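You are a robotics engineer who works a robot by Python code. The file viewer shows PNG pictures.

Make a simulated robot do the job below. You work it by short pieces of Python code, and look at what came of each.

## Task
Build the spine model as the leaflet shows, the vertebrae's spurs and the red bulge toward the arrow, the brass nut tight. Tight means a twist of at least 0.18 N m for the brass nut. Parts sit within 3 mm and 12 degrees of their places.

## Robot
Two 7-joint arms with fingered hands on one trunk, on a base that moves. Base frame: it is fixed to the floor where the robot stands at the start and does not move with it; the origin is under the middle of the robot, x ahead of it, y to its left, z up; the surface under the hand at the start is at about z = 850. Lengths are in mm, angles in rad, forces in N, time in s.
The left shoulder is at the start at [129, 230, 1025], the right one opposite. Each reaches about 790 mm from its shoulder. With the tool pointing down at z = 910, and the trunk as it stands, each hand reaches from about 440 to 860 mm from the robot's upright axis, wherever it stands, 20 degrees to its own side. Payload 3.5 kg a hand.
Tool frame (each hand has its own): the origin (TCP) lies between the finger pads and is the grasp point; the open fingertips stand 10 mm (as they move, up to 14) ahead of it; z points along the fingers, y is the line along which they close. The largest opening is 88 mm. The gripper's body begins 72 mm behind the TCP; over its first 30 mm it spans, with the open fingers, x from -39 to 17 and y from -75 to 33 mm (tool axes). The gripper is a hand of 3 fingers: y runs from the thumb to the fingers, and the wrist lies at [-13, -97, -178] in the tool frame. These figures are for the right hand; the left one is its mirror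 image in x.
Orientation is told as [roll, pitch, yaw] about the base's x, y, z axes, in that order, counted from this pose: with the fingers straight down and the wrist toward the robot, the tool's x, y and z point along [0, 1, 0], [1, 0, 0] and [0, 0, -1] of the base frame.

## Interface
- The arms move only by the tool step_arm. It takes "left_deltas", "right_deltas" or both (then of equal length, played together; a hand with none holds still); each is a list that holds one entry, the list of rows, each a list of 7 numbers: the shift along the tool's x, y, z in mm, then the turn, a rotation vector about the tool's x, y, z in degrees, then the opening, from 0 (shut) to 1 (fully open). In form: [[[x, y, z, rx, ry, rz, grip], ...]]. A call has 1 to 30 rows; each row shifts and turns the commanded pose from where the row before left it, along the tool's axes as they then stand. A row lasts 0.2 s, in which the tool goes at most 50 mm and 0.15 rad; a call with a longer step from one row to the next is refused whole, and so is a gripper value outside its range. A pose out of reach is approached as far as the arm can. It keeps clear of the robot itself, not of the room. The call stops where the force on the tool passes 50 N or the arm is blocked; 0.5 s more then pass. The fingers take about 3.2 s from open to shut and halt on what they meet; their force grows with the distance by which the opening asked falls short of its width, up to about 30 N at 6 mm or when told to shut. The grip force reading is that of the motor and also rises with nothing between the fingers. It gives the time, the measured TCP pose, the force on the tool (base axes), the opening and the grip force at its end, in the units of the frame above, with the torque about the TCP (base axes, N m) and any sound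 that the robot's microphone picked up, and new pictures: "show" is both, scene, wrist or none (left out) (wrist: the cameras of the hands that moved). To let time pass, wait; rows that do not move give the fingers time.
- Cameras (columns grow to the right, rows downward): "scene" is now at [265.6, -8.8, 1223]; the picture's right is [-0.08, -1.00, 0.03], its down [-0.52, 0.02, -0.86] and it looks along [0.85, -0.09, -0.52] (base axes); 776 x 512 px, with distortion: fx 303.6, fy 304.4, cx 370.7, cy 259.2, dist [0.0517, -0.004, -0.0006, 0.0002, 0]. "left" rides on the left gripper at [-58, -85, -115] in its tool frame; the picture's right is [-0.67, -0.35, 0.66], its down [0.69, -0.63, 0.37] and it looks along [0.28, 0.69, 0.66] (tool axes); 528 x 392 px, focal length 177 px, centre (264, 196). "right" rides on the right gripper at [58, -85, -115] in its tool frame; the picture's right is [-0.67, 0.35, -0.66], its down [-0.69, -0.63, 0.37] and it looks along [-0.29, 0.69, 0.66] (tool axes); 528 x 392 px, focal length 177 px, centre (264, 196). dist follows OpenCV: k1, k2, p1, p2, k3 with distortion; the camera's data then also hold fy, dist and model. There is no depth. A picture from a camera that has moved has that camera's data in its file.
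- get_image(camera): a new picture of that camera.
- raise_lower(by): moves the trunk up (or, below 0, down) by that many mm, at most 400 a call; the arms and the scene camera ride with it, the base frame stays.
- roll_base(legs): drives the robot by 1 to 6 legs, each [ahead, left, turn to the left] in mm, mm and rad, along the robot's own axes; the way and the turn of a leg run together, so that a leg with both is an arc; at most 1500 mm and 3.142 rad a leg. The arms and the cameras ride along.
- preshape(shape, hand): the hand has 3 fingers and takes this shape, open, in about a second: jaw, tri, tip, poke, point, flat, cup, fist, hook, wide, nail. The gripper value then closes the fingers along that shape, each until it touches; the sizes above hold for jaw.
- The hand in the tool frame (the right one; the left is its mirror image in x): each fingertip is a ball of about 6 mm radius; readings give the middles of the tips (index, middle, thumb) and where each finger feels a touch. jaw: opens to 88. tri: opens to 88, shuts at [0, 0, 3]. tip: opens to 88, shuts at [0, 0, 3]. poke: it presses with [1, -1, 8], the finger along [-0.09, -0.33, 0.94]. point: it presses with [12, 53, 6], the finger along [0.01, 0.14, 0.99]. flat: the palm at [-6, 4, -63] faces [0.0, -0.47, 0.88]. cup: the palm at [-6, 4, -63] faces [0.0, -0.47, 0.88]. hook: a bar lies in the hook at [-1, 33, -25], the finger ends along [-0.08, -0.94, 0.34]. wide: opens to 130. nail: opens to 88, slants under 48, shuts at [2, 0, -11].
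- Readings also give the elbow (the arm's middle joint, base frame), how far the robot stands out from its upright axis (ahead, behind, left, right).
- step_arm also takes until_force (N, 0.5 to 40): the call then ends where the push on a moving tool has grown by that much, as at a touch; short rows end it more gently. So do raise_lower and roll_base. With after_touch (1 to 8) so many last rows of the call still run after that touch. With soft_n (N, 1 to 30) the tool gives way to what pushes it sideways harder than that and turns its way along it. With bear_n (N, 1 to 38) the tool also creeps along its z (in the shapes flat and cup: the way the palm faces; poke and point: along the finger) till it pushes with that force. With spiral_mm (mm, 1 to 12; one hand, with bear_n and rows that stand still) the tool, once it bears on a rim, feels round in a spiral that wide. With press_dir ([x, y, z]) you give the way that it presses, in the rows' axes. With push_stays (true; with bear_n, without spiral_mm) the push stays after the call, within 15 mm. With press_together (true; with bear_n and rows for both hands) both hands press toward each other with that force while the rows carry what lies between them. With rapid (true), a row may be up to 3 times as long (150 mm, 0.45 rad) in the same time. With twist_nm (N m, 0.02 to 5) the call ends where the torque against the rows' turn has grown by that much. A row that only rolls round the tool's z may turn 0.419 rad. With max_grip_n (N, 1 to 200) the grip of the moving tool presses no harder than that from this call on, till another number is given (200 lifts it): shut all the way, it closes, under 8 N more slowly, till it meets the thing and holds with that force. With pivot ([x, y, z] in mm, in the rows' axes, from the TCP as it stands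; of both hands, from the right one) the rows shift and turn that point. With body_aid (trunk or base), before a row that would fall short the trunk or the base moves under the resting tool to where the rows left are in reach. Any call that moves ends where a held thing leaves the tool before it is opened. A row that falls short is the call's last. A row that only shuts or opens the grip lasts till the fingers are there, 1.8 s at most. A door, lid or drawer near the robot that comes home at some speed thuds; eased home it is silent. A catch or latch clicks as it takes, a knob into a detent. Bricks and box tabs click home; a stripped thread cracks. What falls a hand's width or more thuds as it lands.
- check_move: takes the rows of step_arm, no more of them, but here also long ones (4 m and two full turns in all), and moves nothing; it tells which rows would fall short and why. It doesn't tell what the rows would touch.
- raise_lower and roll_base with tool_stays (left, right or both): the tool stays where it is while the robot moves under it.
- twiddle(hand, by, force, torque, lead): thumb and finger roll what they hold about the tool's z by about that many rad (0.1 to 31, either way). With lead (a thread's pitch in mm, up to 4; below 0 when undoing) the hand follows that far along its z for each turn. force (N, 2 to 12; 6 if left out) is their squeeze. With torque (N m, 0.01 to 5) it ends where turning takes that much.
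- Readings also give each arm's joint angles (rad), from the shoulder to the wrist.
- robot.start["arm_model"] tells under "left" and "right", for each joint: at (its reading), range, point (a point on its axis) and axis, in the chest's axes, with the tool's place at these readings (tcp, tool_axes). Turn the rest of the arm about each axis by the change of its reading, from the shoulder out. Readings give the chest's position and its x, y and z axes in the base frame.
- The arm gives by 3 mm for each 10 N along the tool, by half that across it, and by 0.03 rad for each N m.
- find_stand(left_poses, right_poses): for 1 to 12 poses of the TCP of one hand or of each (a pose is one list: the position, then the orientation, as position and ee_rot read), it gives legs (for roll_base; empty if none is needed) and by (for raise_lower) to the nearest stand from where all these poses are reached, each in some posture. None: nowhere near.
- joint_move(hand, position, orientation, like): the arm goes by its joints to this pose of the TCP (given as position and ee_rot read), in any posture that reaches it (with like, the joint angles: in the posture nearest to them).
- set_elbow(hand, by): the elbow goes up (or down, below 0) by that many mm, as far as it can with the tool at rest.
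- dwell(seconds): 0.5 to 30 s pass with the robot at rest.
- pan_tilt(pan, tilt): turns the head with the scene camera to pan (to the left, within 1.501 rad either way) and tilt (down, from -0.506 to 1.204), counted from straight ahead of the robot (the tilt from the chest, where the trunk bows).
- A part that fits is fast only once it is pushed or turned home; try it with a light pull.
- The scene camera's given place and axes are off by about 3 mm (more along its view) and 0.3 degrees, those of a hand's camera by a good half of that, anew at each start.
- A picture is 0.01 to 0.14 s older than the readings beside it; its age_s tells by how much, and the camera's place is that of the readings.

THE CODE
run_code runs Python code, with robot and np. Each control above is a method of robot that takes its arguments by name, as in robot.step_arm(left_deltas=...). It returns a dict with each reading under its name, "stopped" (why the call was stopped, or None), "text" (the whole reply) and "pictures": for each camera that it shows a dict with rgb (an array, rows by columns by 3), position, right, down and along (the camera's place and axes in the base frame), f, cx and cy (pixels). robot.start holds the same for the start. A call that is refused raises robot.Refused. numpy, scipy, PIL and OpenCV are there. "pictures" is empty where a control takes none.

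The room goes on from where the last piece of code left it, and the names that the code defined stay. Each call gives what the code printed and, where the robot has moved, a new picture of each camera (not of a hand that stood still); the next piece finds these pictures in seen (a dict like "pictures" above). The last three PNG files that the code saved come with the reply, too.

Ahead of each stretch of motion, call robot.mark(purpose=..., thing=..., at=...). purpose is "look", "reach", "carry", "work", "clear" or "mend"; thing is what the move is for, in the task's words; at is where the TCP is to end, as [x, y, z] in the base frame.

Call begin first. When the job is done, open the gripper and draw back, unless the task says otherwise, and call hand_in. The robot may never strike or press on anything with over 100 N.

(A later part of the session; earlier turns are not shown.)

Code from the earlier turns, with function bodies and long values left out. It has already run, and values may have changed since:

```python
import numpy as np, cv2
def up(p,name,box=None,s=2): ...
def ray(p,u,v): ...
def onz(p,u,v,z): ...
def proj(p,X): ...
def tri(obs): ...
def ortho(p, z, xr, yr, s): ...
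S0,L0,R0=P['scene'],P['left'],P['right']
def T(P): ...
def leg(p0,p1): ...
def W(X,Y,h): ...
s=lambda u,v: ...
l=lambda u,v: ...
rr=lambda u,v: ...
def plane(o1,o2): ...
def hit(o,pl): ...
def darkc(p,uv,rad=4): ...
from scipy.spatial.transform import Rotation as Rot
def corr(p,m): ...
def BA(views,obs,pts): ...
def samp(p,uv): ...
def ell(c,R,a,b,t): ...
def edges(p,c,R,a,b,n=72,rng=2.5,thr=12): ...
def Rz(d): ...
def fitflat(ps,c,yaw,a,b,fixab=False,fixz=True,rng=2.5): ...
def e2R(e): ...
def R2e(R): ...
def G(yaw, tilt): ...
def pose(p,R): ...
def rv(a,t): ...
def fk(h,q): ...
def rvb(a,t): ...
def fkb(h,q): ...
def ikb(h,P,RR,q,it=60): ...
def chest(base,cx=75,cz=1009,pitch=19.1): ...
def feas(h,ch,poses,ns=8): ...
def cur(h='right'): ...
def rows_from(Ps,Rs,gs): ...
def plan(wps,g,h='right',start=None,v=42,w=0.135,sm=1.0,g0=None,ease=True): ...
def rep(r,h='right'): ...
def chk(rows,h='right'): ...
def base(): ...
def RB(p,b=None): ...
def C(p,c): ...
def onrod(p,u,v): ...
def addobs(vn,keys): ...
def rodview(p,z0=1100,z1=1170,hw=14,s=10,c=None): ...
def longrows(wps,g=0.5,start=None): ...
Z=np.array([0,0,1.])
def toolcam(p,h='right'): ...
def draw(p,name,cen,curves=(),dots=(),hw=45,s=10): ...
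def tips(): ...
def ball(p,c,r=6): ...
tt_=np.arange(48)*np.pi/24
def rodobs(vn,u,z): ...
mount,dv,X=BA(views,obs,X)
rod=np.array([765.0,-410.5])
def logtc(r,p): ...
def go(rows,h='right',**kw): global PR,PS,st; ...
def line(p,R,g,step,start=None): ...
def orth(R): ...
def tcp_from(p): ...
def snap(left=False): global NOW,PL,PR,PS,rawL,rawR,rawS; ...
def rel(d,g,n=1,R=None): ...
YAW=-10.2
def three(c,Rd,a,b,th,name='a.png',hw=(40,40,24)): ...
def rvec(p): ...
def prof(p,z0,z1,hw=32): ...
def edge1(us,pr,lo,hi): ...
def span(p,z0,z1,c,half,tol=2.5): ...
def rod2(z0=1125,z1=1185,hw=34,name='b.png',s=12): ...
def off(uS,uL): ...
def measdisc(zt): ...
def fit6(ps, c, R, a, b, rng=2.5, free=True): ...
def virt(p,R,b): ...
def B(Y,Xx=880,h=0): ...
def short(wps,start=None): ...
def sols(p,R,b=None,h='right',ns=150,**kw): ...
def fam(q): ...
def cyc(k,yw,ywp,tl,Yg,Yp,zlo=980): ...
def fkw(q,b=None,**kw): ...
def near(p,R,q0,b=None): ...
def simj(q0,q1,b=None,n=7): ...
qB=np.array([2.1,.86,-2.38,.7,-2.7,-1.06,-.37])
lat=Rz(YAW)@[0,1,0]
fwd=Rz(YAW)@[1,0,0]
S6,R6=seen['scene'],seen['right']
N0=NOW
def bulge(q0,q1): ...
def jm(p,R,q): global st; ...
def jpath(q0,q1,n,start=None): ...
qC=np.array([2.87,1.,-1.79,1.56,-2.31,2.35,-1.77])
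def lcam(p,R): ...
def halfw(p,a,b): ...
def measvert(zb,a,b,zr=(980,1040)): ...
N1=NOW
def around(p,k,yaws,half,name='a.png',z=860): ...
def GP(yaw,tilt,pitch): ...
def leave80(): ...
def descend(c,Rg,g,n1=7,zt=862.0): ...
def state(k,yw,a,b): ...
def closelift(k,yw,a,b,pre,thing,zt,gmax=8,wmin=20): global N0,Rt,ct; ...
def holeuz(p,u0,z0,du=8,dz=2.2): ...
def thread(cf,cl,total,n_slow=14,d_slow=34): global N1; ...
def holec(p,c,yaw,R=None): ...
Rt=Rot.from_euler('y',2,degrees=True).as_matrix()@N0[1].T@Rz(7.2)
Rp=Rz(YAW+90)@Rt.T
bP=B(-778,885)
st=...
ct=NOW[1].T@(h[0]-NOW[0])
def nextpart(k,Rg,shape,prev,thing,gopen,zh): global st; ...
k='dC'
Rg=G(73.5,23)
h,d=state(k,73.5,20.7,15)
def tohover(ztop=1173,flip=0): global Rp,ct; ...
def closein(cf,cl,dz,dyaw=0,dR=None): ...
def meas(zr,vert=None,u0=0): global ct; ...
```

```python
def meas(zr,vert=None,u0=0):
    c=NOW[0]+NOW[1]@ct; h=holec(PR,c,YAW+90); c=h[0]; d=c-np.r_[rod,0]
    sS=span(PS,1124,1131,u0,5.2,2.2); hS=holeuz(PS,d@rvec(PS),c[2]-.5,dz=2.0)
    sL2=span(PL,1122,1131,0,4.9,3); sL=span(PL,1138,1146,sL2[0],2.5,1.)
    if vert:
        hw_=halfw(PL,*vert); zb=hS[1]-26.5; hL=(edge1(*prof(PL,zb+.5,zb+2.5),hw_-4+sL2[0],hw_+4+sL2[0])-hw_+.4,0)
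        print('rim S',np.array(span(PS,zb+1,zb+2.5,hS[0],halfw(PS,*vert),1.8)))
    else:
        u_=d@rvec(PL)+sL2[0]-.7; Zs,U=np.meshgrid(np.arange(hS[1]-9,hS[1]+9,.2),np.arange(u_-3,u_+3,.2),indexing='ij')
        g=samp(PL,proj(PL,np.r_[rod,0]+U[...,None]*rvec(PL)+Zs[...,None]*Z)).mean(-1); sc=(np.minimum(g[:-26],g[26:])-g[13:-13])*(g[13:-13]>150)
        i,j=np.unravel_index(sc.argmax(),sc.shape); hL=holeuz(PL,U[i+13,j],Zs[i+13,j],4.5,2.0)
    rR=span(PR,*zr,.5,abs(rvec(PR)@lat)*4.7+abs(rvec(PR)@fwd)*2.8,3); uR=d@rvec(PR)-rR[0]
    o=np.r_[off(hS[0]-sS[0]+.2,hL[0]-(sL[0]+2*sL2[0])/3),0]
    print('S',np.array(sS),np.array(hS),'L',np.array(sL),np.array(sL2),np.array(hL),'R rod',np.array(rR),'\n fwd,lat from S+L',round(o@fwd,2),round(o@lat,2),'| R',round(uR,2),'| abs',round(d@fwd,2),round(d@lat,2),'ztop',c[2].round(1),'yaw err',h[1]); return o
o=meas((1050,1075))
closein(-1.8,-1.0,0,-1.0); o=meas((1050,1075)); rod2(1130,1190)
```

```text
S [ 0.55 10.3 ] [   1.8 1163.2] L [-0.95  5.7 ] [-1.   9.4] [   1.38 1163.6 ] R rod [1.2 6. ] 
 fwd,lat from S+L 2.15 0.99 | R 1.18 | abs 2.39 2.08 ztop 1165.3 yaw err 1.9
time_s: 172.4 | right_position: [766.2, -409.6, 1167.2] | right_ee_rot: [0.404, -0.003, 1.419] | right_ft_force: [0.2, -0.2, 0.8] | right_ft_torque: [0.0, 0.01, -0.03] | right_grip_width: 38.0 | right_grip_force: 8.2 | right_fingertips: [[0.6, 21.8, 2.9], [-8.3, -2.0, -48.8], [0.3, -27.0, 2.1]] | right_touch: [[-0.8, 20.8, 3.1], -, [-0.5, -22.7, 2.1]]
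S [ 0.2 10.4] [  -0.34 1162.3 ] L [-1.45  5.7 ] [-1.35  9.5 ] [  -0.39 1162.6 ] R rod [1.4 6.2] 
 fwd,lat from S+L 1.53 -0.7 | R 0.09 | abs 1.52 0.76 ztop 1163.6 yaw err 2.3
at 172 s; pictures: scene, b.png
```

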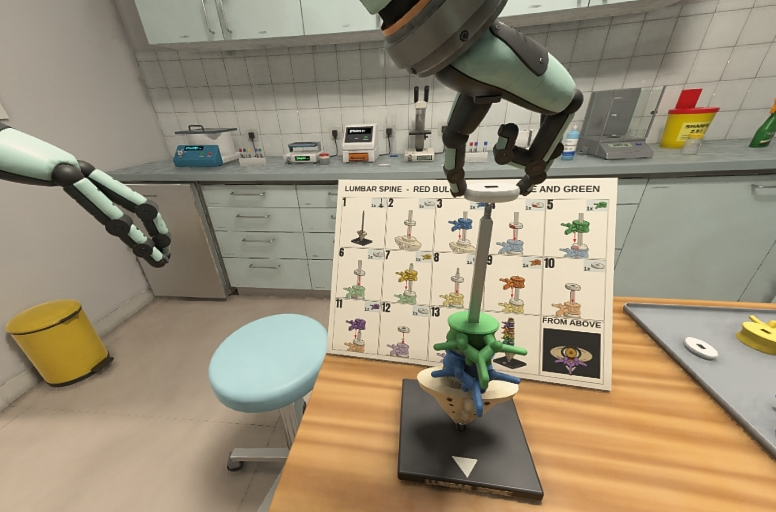

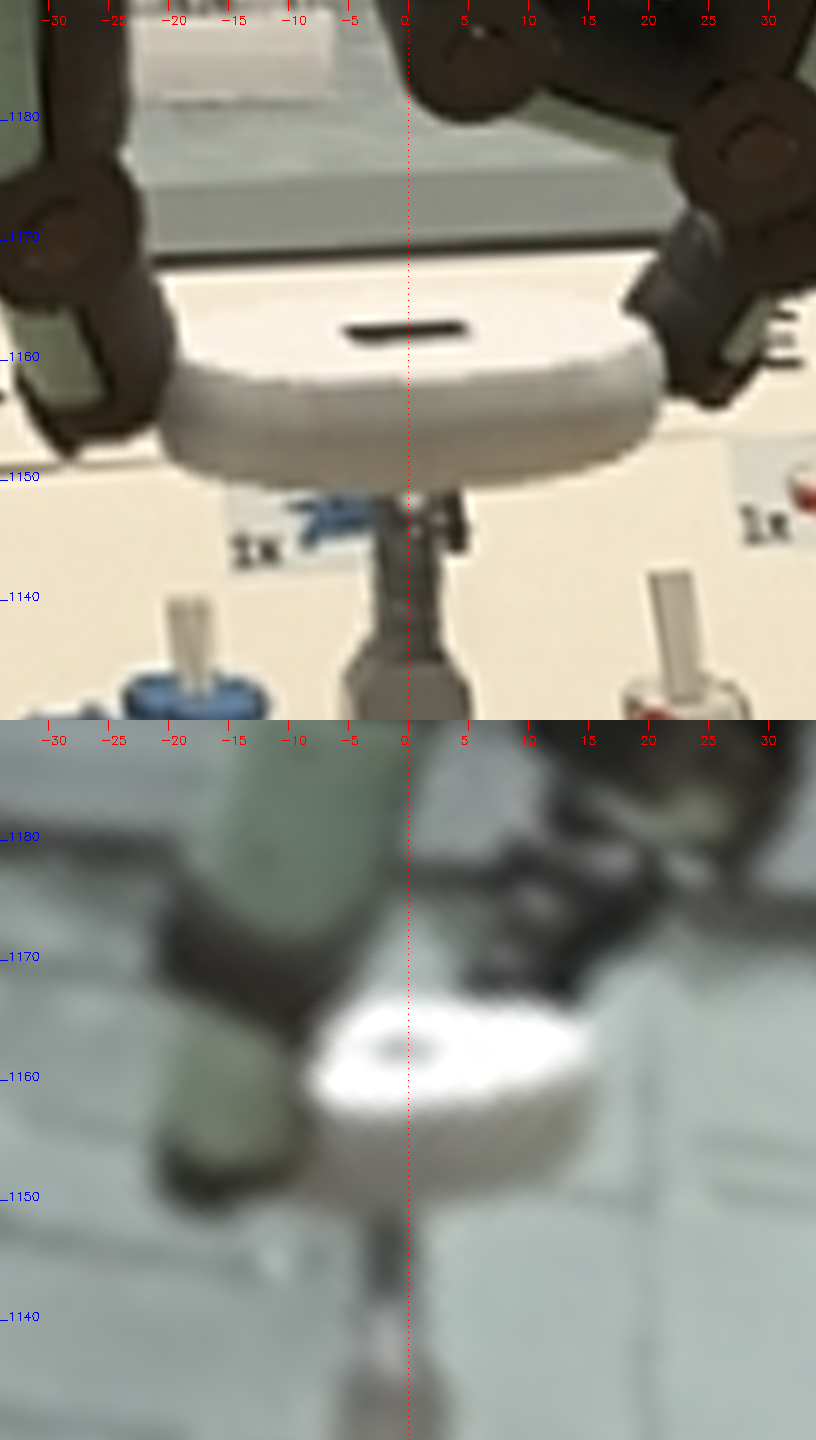

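```python
def thread(cf,cl,total,dyaw=0,n_slow=14,d_slow=34):
    global N1
    N1=NOW; rest=total-.5-d_slow-5
    r0=rel(cf*fwd+cl*lat-.5*Z,0,1)[0]; r0=r0[:3]+list(map(float,NOW[1].T@Z*dyaw))+[0.]
    rw=[r0]+rel(-9*Z,0,6)+rel(-(d_slow-9)*Z,0,n_slow-6)
    if rest>0: rw+=rel(-rest*Z,0,min(11,int(np.ceil(rest/9))))+rel(-5*Z,0,4)
    go(rw,until_force=4); snap(True); print(NOW[0],NOW[0]-N1[0])
    c=NOW[0]+NOW[1]@ct; rod2(int(c[2]-38),int(c[2]+22))
thread(-.7,.5,1162.4-1034,-1)
```

```text
time_s: 180.2 | right_position: [765.2, -408.4, 1038.7] | right_ee_rot: [0.401, 0.003, 1.402] | right_ft_force: [1.1, -0.5, 1.1] | right_ft_torque: [0.0, -0.01, 0.0] | right_grip_width: 37.1 | right_grip_force: 8.1 | right_fingertips: [[0.4, 22.0, 2.8], [-8.3, -2.0, -48.8], [1.2, -28.1, 2.9]] | right_touch: [[-0.7, 19.5, 3.8], -, [0.4, -24.1, 2.2]]
[ 766.63 -409.57 1038.39] [   0.19    0.16 -128.78]
at 180 s; pictures: scene, right, b.png
```

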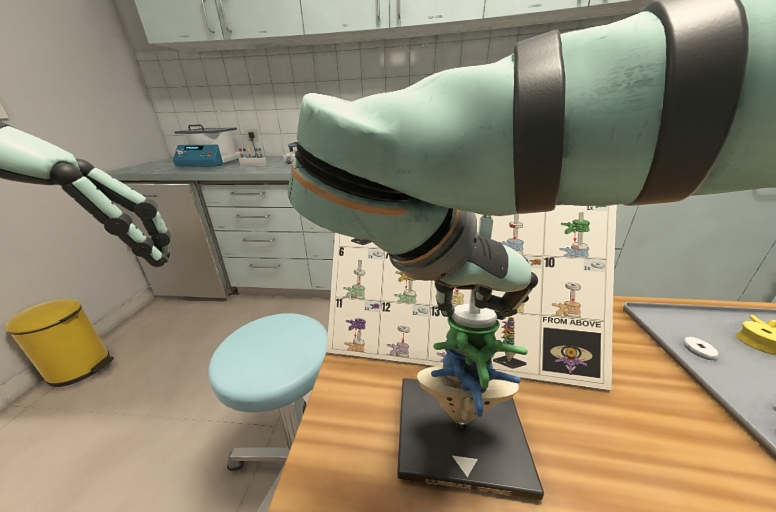

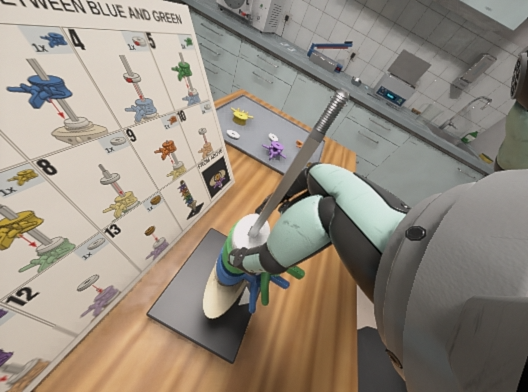

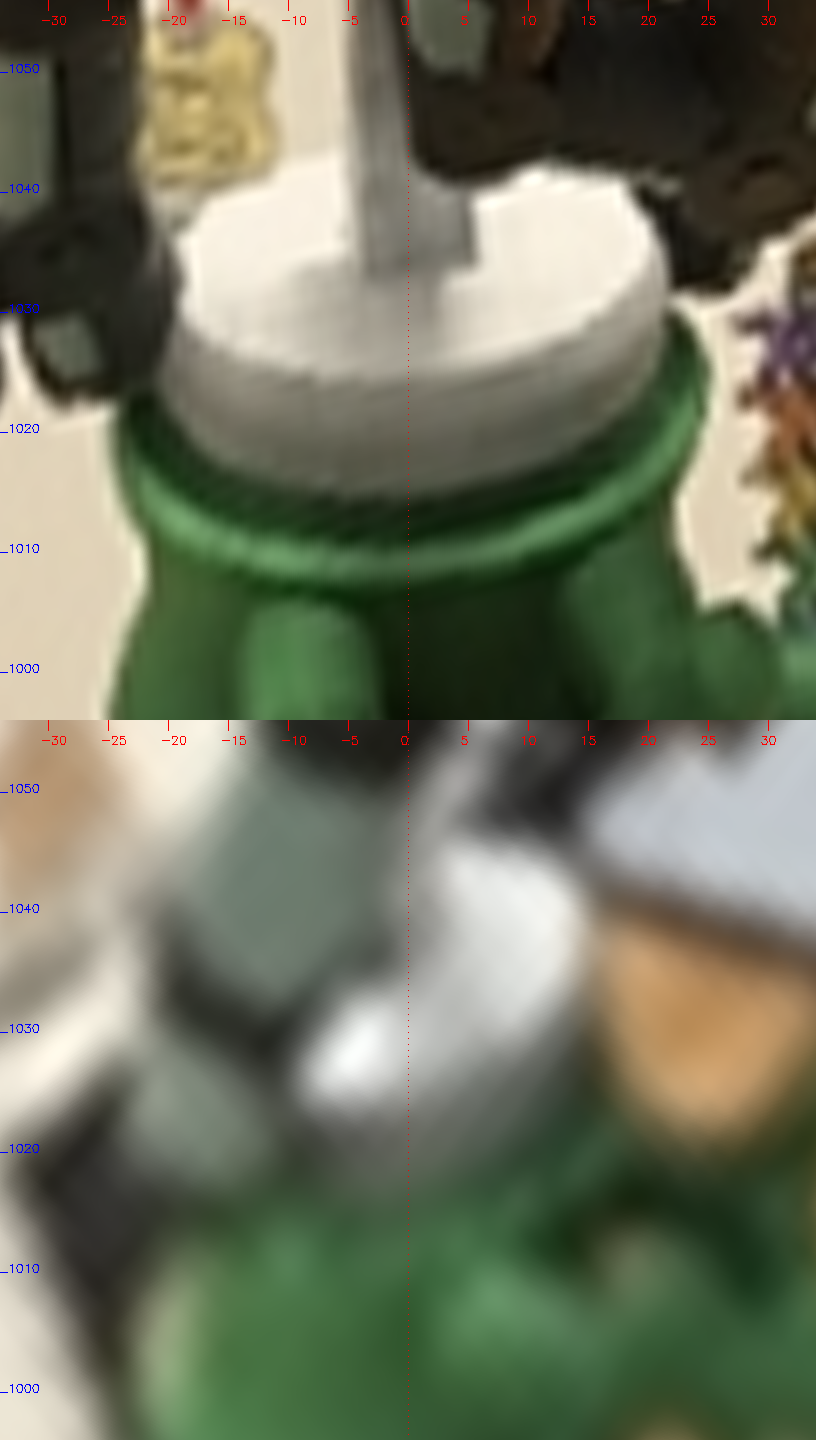

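```python
k='yellow'
for p in (C(S0,'S'),C(S6,'S'),C(L0,'L')): print(holec(p,X[k],3))
for Y in (-420,-380,-340):
    Rg=G(182,21); print('A',Y,short(leave80()+[virt(np.r_[X[k][:2],z],Rg,B(Y,882)) for z in (950,915,866)],start=NOW))
for Y in (-560,-520,-480):
    print('B',Y,near(np.r_[X[k][:2],868],G(182,24),qB,B(Y,882)),near(np.r_[X[k][:2],915],G(182,24),qB,B(Y,882)))
```

```text
(array([644.05,  88.68, 877.57]), np.float64(2.8), array([9.44, 6.26]))
(array([643.78,  89.56, 877.57]), np.float64(0.6), array([10.11,  6.08]))
(array([642.53,  89.22, 877.57]), np.float64(2.8), array([9.02, 4.8 ]))
A -420 SHORT: row 4, 5 (row 4: joint 7 at its end; short by 5.0 mm and 0.035 rad; another posture of the arm reaches the last pose)
A -380 every row is in reach
A -340 every row is in reach
B -560 [ 2.16  0.98 -2.48  0.87 -2.74 -0.89 -0.35] [ 2.25  0.99 -2.51  0.85 -2.75 -0.98 -0.25]
B -520 [ 2.22  0.94 -2.51  0.97 -2.75 -0.78 -0.34] [ 2.3   0.95 -2.52  0.94 -2.8  -0.87 -0.22]
B -480 [ 2.26  0.89 -2.52  1.03 -2.78 -0.69 -0.31] [ 2.16  1.03 -2.04  1.01 -0.71  0.83  2.86]
at 180 s; pictures: scene
```

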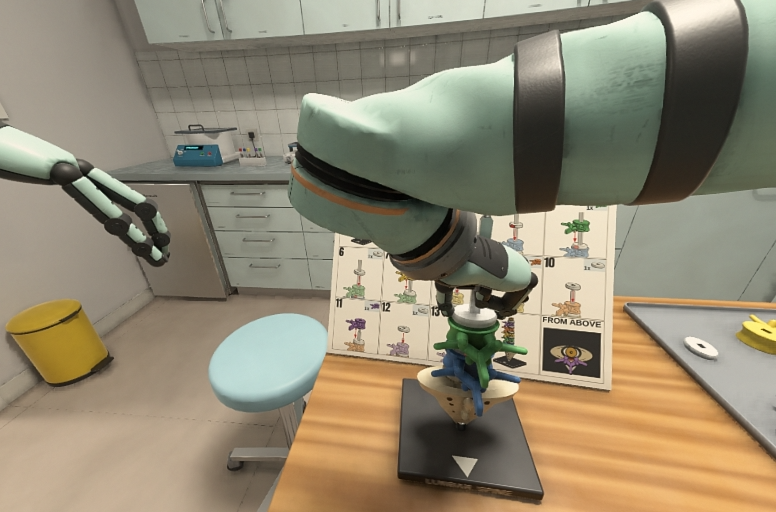

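```python
LF=np.array([np.array([573.5,-149.7,1112])+a*np.array([141,-30,-262])+b*np.array([-80,-407,0]) for a in np.linspace(0,1,30) for b in np.linspace(0,1,40)])
HP=np.array([[58,-85,-115],[0,55,0],[0,-55,0],[-13,-97,-178],[0,40,-60],[-55,0,-10]])
def clear(poses): return np.min([np.linalg.norm((p+HP@R.T)[:,None]-LF,axis=2).min(1) for p,R in poses],0).round()
for Y in (-560,-520):
    b_=B(Y,882); lv=leave80()[-1]; q0=near(lv[0]+60*lat,G(125,23),np.array(st['right_joint angles'])); q1=near(np.r_[X[k][:2],918],G(184,24),qB,b_); print(q0,q1,bulge(q0,q1))
    print(Y,clear([fkw(q0+(q1-q0)*t,b_)[:2] for t in np.linspace(0,1,20)]),clear([fkw(q1+(qC-q1)*t,b_)[:2] for t in np.linspace(0,1,20)]))
```

```text
[ 2.83  1.82 -1.7   2.33 -2.22  2.08 -1.93] [ 2.23  0.98 -2.49  0.8  -2.73 -1.05 -0.25] (np.float64(184.0), np.float64(918.0))
-560 [255. 243. 209. 344. 263. 277.] [180. 214. 145. 256. 225. 209.]
[ 2.73  1.82 -1.58  2.33 -2.22  2.09 -1.94] [ 2.29  0.94 -2.52  0.9  -2.76 -0.93 -0.24] (np.float64(172.0), np.float64(918.0))
-520 [261. 245. 216. 353. 265. 282.] [194. 217. 160. 274. 230. 236.]
at 180 s; pictures: none, as the robot has not moved
```

```python
lv=leave80()[:2]+[(NOW[0]+70*fwd+45*Z+110*lat,G(100,23)),(RB([540,-200,1060]),G(150,24))]
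rw=plan(lv,1.0,start=NOW,v=38,sm=.6); t=robot.check_move(right_deltas=[rw])['text']; print(t)
assert 'short' not in t
robot.mark(purpose="clear",thing="the white disc over green",at=list(map(float,lv[-1][0])))
go([[0,0,0,0,0,0,.7]]+rw,show='none')
robot.mark(purpose="reach",thing="the yellow vertebra",at=[643.8,89,869])
st=robot.roll_base(legs=[leg(base(),B(-550,882))]); print(T(base()),st['stopped'])
st=robot.preshape(shape='jaw',hand='right')
ph=np.r_[X[k][:2],918]; Rg=G(184,24); q1=near(ph,Rg,qB); print(q1,bulge(np.array(st['right_joint angles']),q1))
assert q1[5]<0 and q1[4]<-2
jm(ph,Rg,q1); snap(True); h=holec(PR,X[k],4); print(NOW[0],h)
draw(PR,'a.png',h[0],[ell(h[0],Rz(4+h[1]),23.5,16.8,tt_)],[h[0]],hw=60,s=8);
```

```text
every row is in reach
right fingertips at the last pose, as now bent (base frame): [[764.0, -245.0, 1057.0], [799.0, -233.0, 1102.0], [807.0, -271.0, 1058.0]]
time_s: 184.8 | right_position: [782.5, -255.0, 1059.3] | right_ee_rot: [0.419, -0.008, 2.61] | right_ft_force: [0.0, 0.3, 0.2] | right_ft_torque: [0.0, 0.01, -0.01] | right_grip_width: 83.7 | right_grip_force: 0.0 | right_fingertips: [[0.2, 46.4, 2.6], [-8.0, -3.2, -39.8], [-0.7, -50.2, 1.7]]
[ 883.65 -554.36] None
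[ 2.22  0.95 -2.48  0.78 -2.74 -1.05 -0.24] (np.float64(139.0), np.float64(918.0))
time_s: 190.8 | right_position: [643.6, 90.3, 918.1] | right_ee_rot: [0.417, 0.002, -3.074] | right_ft_force: [0.4, -0.3, 0.4] | right_ft_torque: [0.02, -0.03, 0.04] | right_grip_width: 88.1 | right_grip_force: 0.0 | right_fingertips: [[5.5, 49.8, 2.3], [-8.8, 49.5, 4.3], [-0.7, -50.2, 1.7]]
[2.246, 0.962, -2.498, 0.813, -2.737, -1.023, -0.241]
[643.61  89.51 918.65] (array([643.62,  88.72, 877.57]), np.float64(-0.2), array([9.9 , 5.86]))
at 191 s; pictures: scene, right, left, a.png
```

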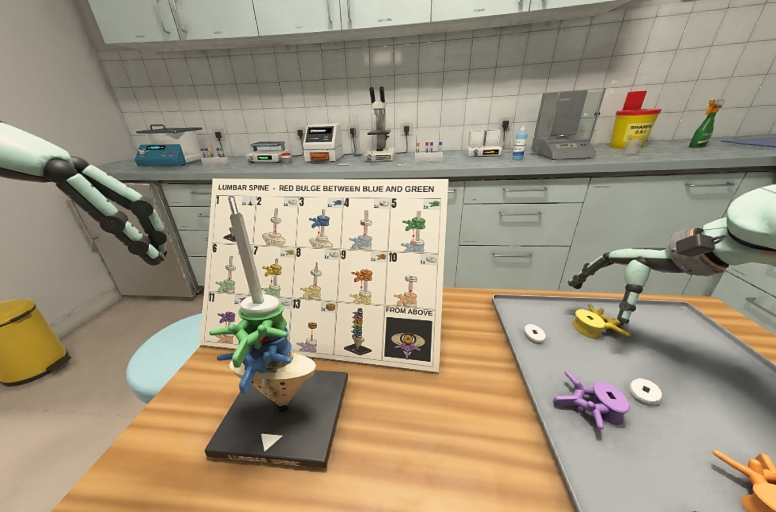

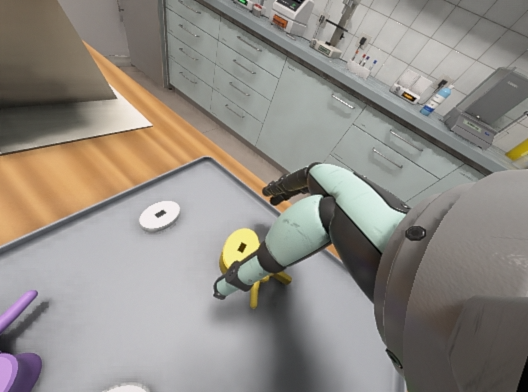

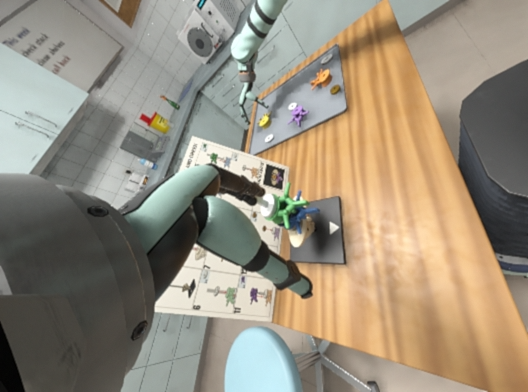

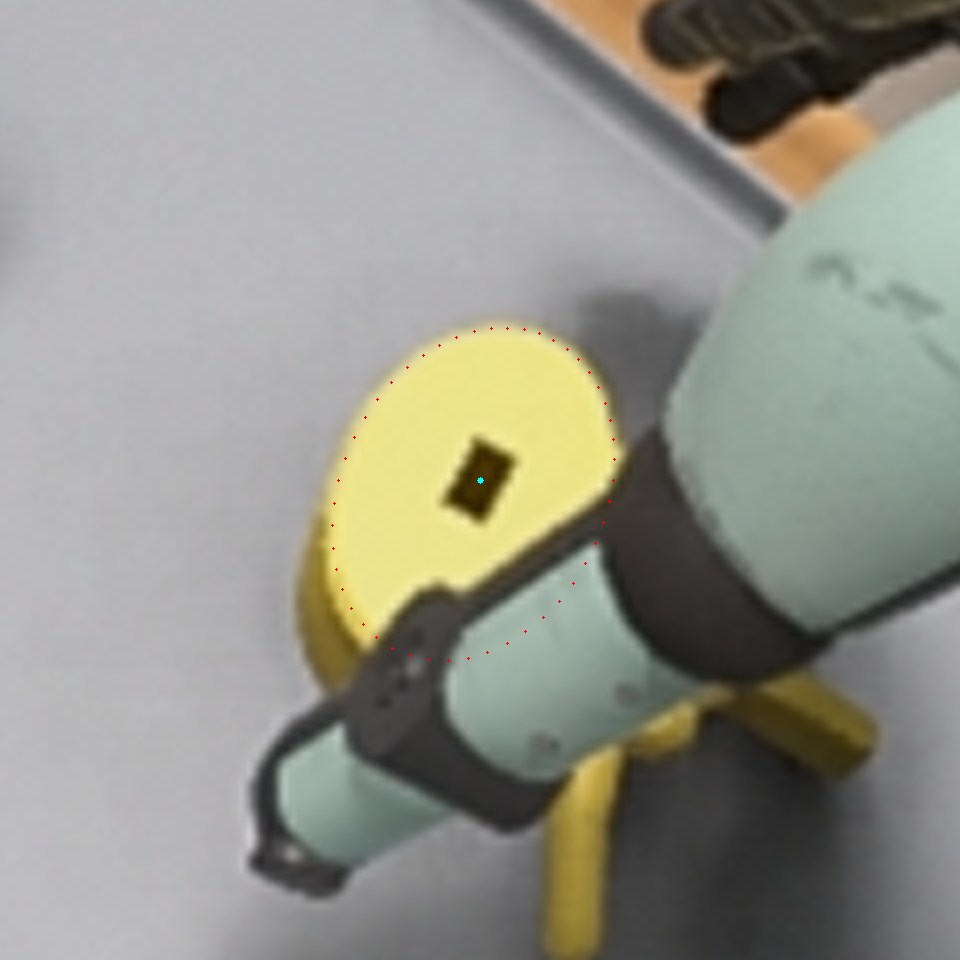

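```python
def downvert(k,yw,Rg,g,a,b):
    h=holec(PR,X[k],yw); pg=np.r_[(h[0][:2]+X[k][:2])/2,869.3]
    rw=plan([(pg+24*Z,Rg)],g,start=NOW,v=10,ease=False)+line(pg,Rg,g,6,start=(pg+24*Z,Rg))
    t=robot.check_move(right_deltas=[rw])['text']; assert 'short' not in t,t
    go(rw,until_force=5); snap(); h=holec(PR,X[k],yw); print(NOW[0],R2e(NOW[1]),h,'to hole',h[0]-NOW[0])
    draw(PR,'a.png',h[0],[ell(h[0],Rz(yw),a,b,tt_)],[h[0]],hw=55,s=7); return h
h=downvert(k,4,Rg,.76,23.5,16.8)
```

```text
time_s: 193.3 | right_position: [643.5, 88.0, 868.9] | right_ee_rot: [0.418, -0.001, -3.068] | right_ft_force: [-0.2, -0.7, -0.6] | right_ft_torque: [0.0, 0.01, 0.01] | right_grip_width: 69.0 | right_grip_force: 0.1 | right_fingertips: [[5.0, 38.3, 3.7], [-9.1, 40.1, 2.4], [-1.3, -40.1, 2.9]]
[642.36  86.66 868.7 ] [ 0.42  0.   -3.07] (array([642.91,  87.31, 877.57]), np.float64(0.7), array([9.93, 6.01])) to hole [0.55 0.65 8.86]
at 193 s; pictures: scene, right, a.png
```

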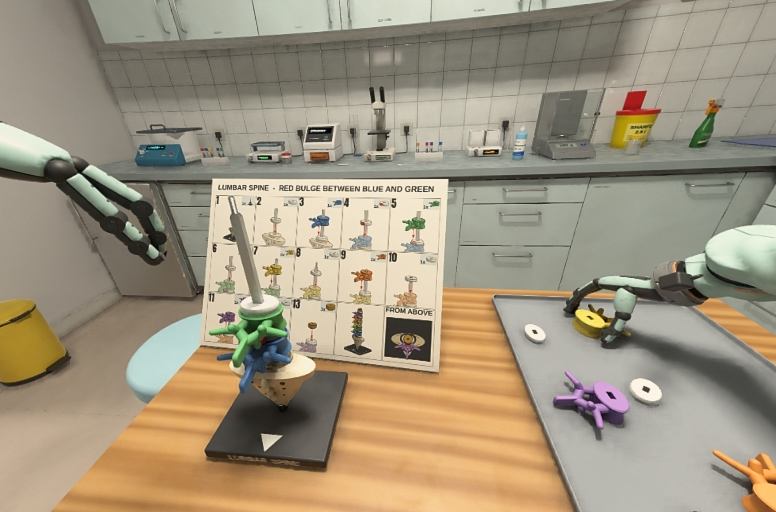

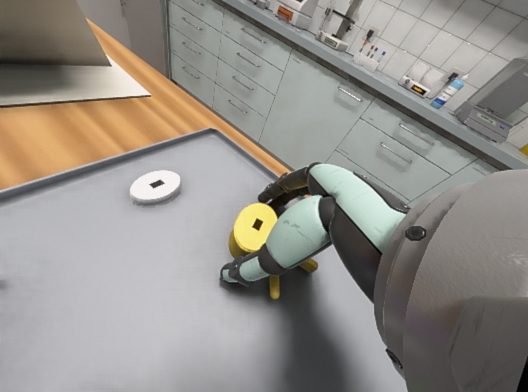

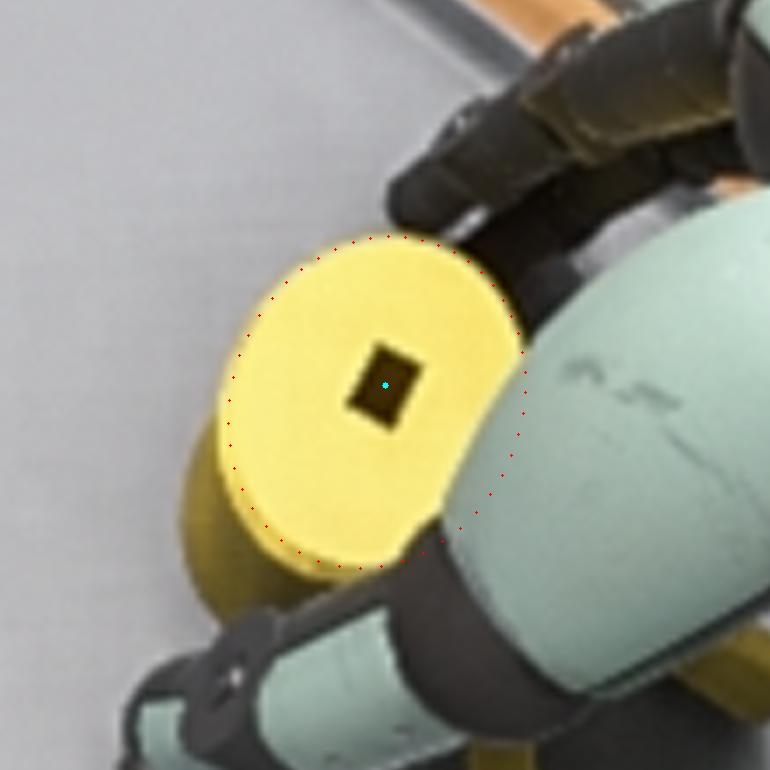

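```python
closelift(k,4.3,23.5,16.8,[[0,0,0,0,0,0,0.]]*3,"the yellow vertebra",1050,gmax=9,wmin=33)
c=NOW[0]+NOW[1]@ct; h=holec(PR,c,0,NOW[1]@Rt); ct=NOW[1].T@(h[0]-NOW[0])
Rt=Rot.from_euler('y',2,degrees=True).as_matrix()@N0[1].T@Rz(4.3+h[1]*.7)
Rp=Rz(YAW-90)@Rt.T; pp=np.r_[rod,1198]-Rp@ct; pv,Rv=virt(pp+lat*25,Rp,bP); print(R2e(Rp),st['right_joint angles'])
q0=np.array(st['right_joint angles']); w=jpath(q0,qC,24); print(np.array([np.r_[T(p),p[2]] for p,R in w[:4]]),clear(w))
rw=plan(w[:-4]+[(pv,Rv)],0,start=NOW,sm=.3,v=38,w=.135); print(len(rw)); chk(rw)
```

```text
time_s: 196.2 | right_position: [643.5, 88.2, 869.2] | right_ee_rot: [0.418, 0.003, -3.067] | right_ft_force: [-0.4, 0.5, -0.2] | right_mean force: [-0.26, 0.19, 0.24] | right_ft_torque: [0.02, -0.02, 0.02] | right_grip_width: 37.2 | right_grip_force: 9.4 | right_fingertips: [[4.9, 22.3, 4.3], [-8.6, 22.5, 3.8], [0.0, -31.3, 2.7]] | right_touch: [[4.2, 18.2, 3.0], [-8.8, 18.9, 5.2], [-1.3, -27.8, 2.5]]
[642.41  86.86 868.96] (array([645.16,  88.3 , 877.57]), np.float64(2.2), array([9.99, 6.14])) [ 2.36 -2.86 -8.37]
time_s: 197.5 | right_position: [643.6, 88.8, 885.3] | right_ee_rot: [0.418, 0.003, -3.067] | right_ft_force: [0.1, -0.1, 0.1] | right_ft_torque: [0.03, 0.02, -0.02] | right_grip_width: 37.0 | right_grip_force: 8.6 | right_fingertips: [[4.9, 22.3, 4.3], [-8.6, 22.5, 3.8], [0.0, -31.3, 2.7]] | right_touch: [[3.6, 17.2, 2.6], [-8.8, 18.3, 4.3], [-1.4, -26.5, 2.2]]
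[641.97  88.93 886.55] (array([644.78,  90.7 , 895.16]), np.float64(1.6), array([9.85, 6.1 ])) [ 2.08 -2.95 -8.49]
[0.38 0.   1.37] [2.187, 0.955, -2.477, 0.826, -2.726, -0.97, -0.311]
[[ 114.06 -292.09  911.92]
 [  95.18 -306.53  938.96]
 [  79.03 -318.43  966.97]
 [  65.73 -327.87  995.26]] [173. 224. 146. 253. 230. 216.]
20
every row is in reach
right fingertips at the last pose, as now bent (base frame): [[813.0, -136.0, 1187.0], [826.0, -139.0, 1182.0], [807.0, -189.0, 1187.0]]
at 197 s; pictures: scene, right, a.png
```

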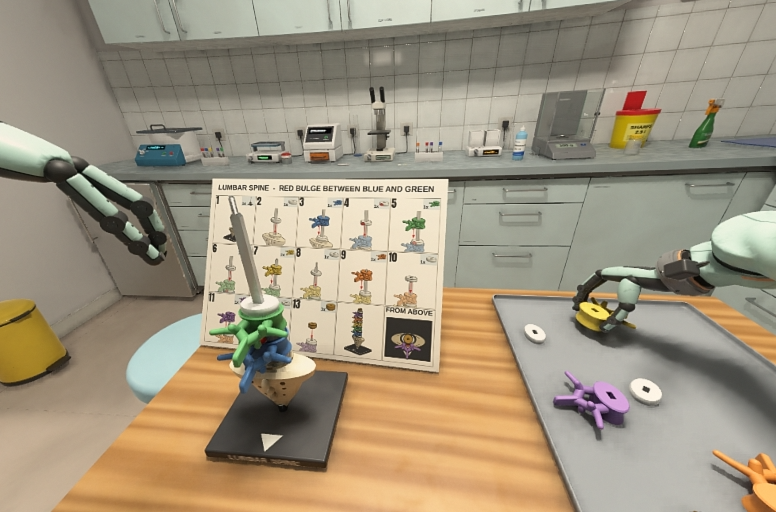

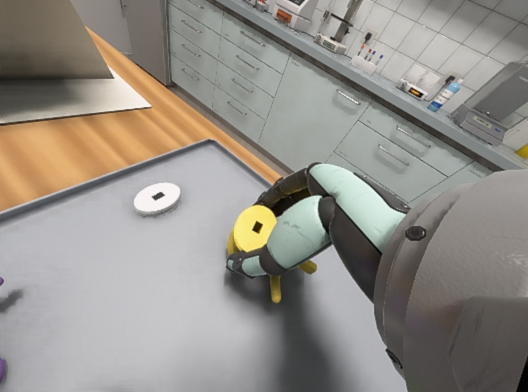

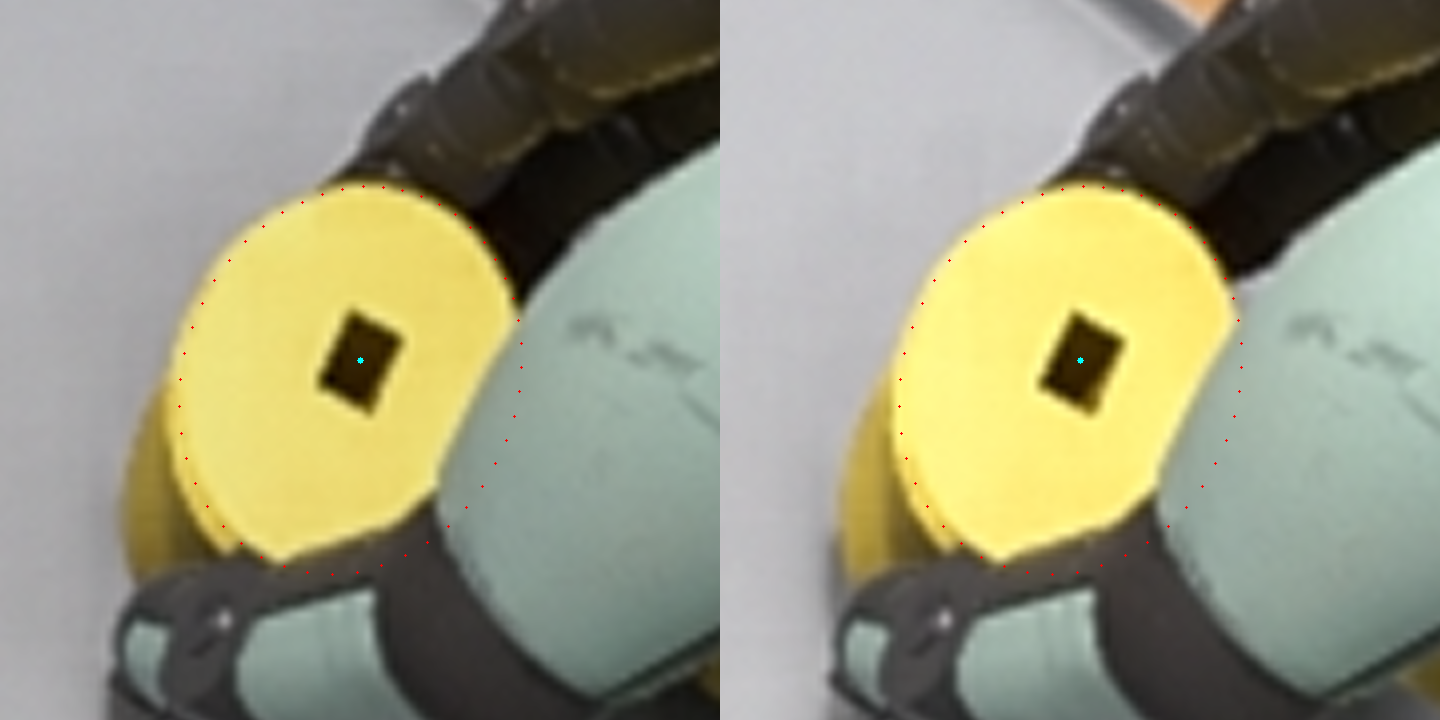

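```python
def arrive(a,b):
    global st,ct
    st=robot.roll_base(legs=[leg(base(),bP)]); print(T(base()),st['stopped']); snap(True)
    c=NOW[0]+NOW[1]@ct; h=holec(PR,c,YAW+90); print(NOW[0],h,NOW[1].T@(h[0]-NOW[0]),ct); ct=NOW[1].T@(h[0]-NOW[0]); three(h[0],NOW[1]@Rt,a,b,25.5,hw=(48,48,30))
    d=h[0]-np.r_[rod,0]; rR=span(PR,1095,1125,1,3.2,3); print('R',rR,'fwd',d@fwd-rR[0],'lat',d@lat,'rod S',span(PS,1124,1131,0,5.2,2.2)); return h
go(rw); snap(); print(NOW[0],pv,st['right_joint angles'])
if NOW[0][2]>1178 and not st['stopped'] and st['right_grip_width']>30: h=arrive(24.3,17.4)
```

```text
time_s: 202.6 | right_position: [815.2, -159.1, 1190.4] | right_ee_rot: [0.387, 0.005, 1.364] | right_ft_force: [-0.8, 0.2, -0.3] | right_ft_torque: [0.02, 0.0, 0.01] | right_grip_width: 37.7 | right_grip_force: 9.4 | right_fingertips: [[3.3, 21.2, 2.8], [-9.6, 22.2, 2.7], [0.1, -31.4, 2.7]] | right_touch: [[2.7, 17.6, 2.8], [-8.4, 18.2, 4.8], [-1.1, -28.1, 2.2]]
[ 814.64 -158.19 1190.29] [ 812.09 -158.11 1189.34] [2.971, 0.569, -2.037, 1.155, -2.211, 2.639, -1.766]
[ 884.67 -779.27] None
[ 772.16 -382.31 1191.1 ] (array([ 773.08, -385.97, 1199.76]), np.float64(-0.1), array([9.91, 6.07])) [ 1.76 -3.46 -8.62] [ 2.08 -2.95 -8.49]
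R (np.float64(1.85), np.float64(6.9)) fwd 1.7620341272323161 lat 25.571217756321303 rod S (np.float64(2.1), np.float64(10.4))
at 205 s; pictures: scene, right, left, a.png
```

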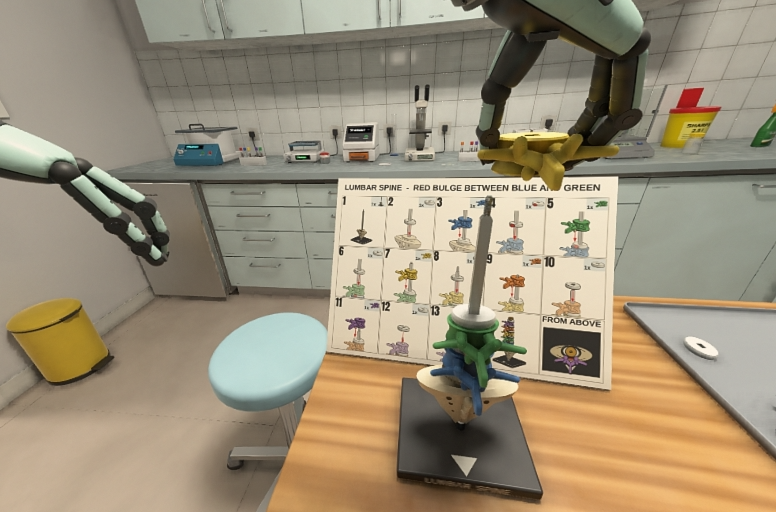

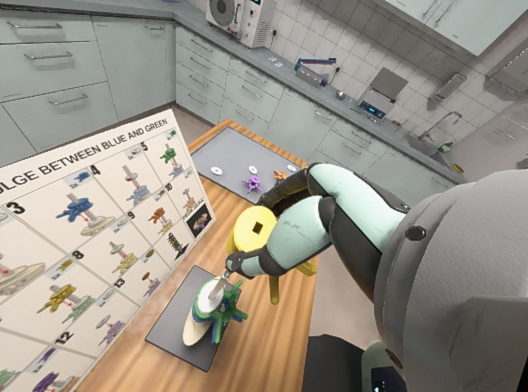

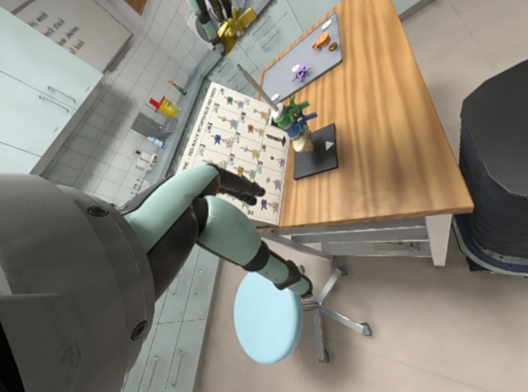

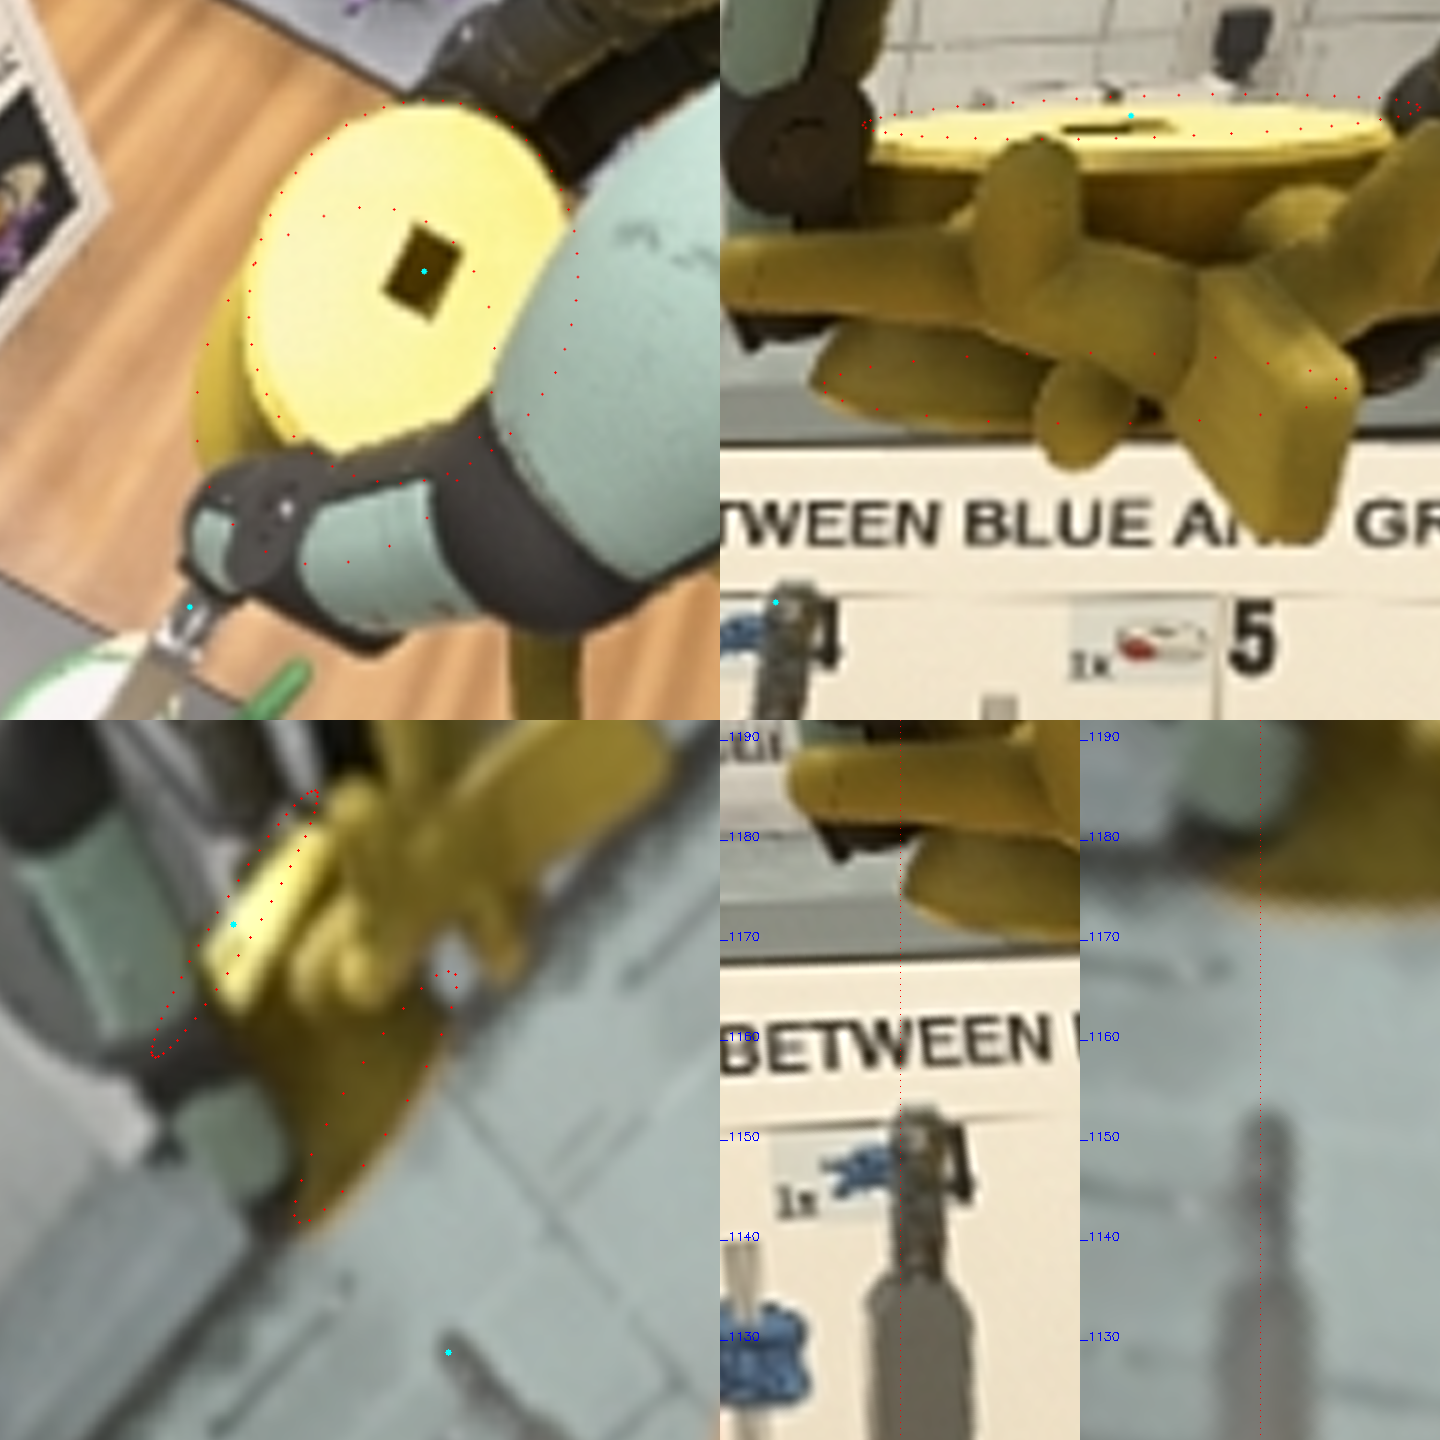

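```python
def over(cf,cl,dz,dyaw=0):
    R=Rz(dyaw)@NOW[1]; o=cf*fwd+cl*lat
    go(plan([(NOW[0]+o*.9-dz*.4*Z,R),(NOW[0]+o-dz*Z,R)],0,start=NOW,v=8,sm=.6)); snap(True)
over(-1.9,-24.0,15.5); o=meas((1050,1065),(24.4,17.5),.5); rod2(1130,1190)
```

```text
time_s: 207.0 | right_position: [765.8, -407.1, 1175.1] | right_ee_rot: [0.386, 0.006, 1.377] | right_ft_force: [0.1, 0.2, 0.4] | right_ft_torque: [-0.01, 0.01, -0.01] | right_grip_width: 37.7 | right_grip_force: 9.5 | right_fingertips: [[4.6, 20.4, 3.9], [-9.6, 22.2, 2.7], [1.4, -31.5, 2.9]] | right_touch: [[4.4, 17.6, 3.1], [-7.7, 18.0, 3.6], [-0.2, -27.9, 1.6]]
rim S [ 0.25 47.7 ]
S [ 0.45 10.1 ] [   0.76 1183.  ] L [-0.3  5.4] [-0.2  9.8] [-1.3  0. ] R rod [1.  6.4] 
 fwd,lat from S+L -1.74 0.91 | R -0.75 | abs 0.33 0.56 ztop 1183.9 yaw err -0.2
at 207 s; pictures: scene, right, b.png
```

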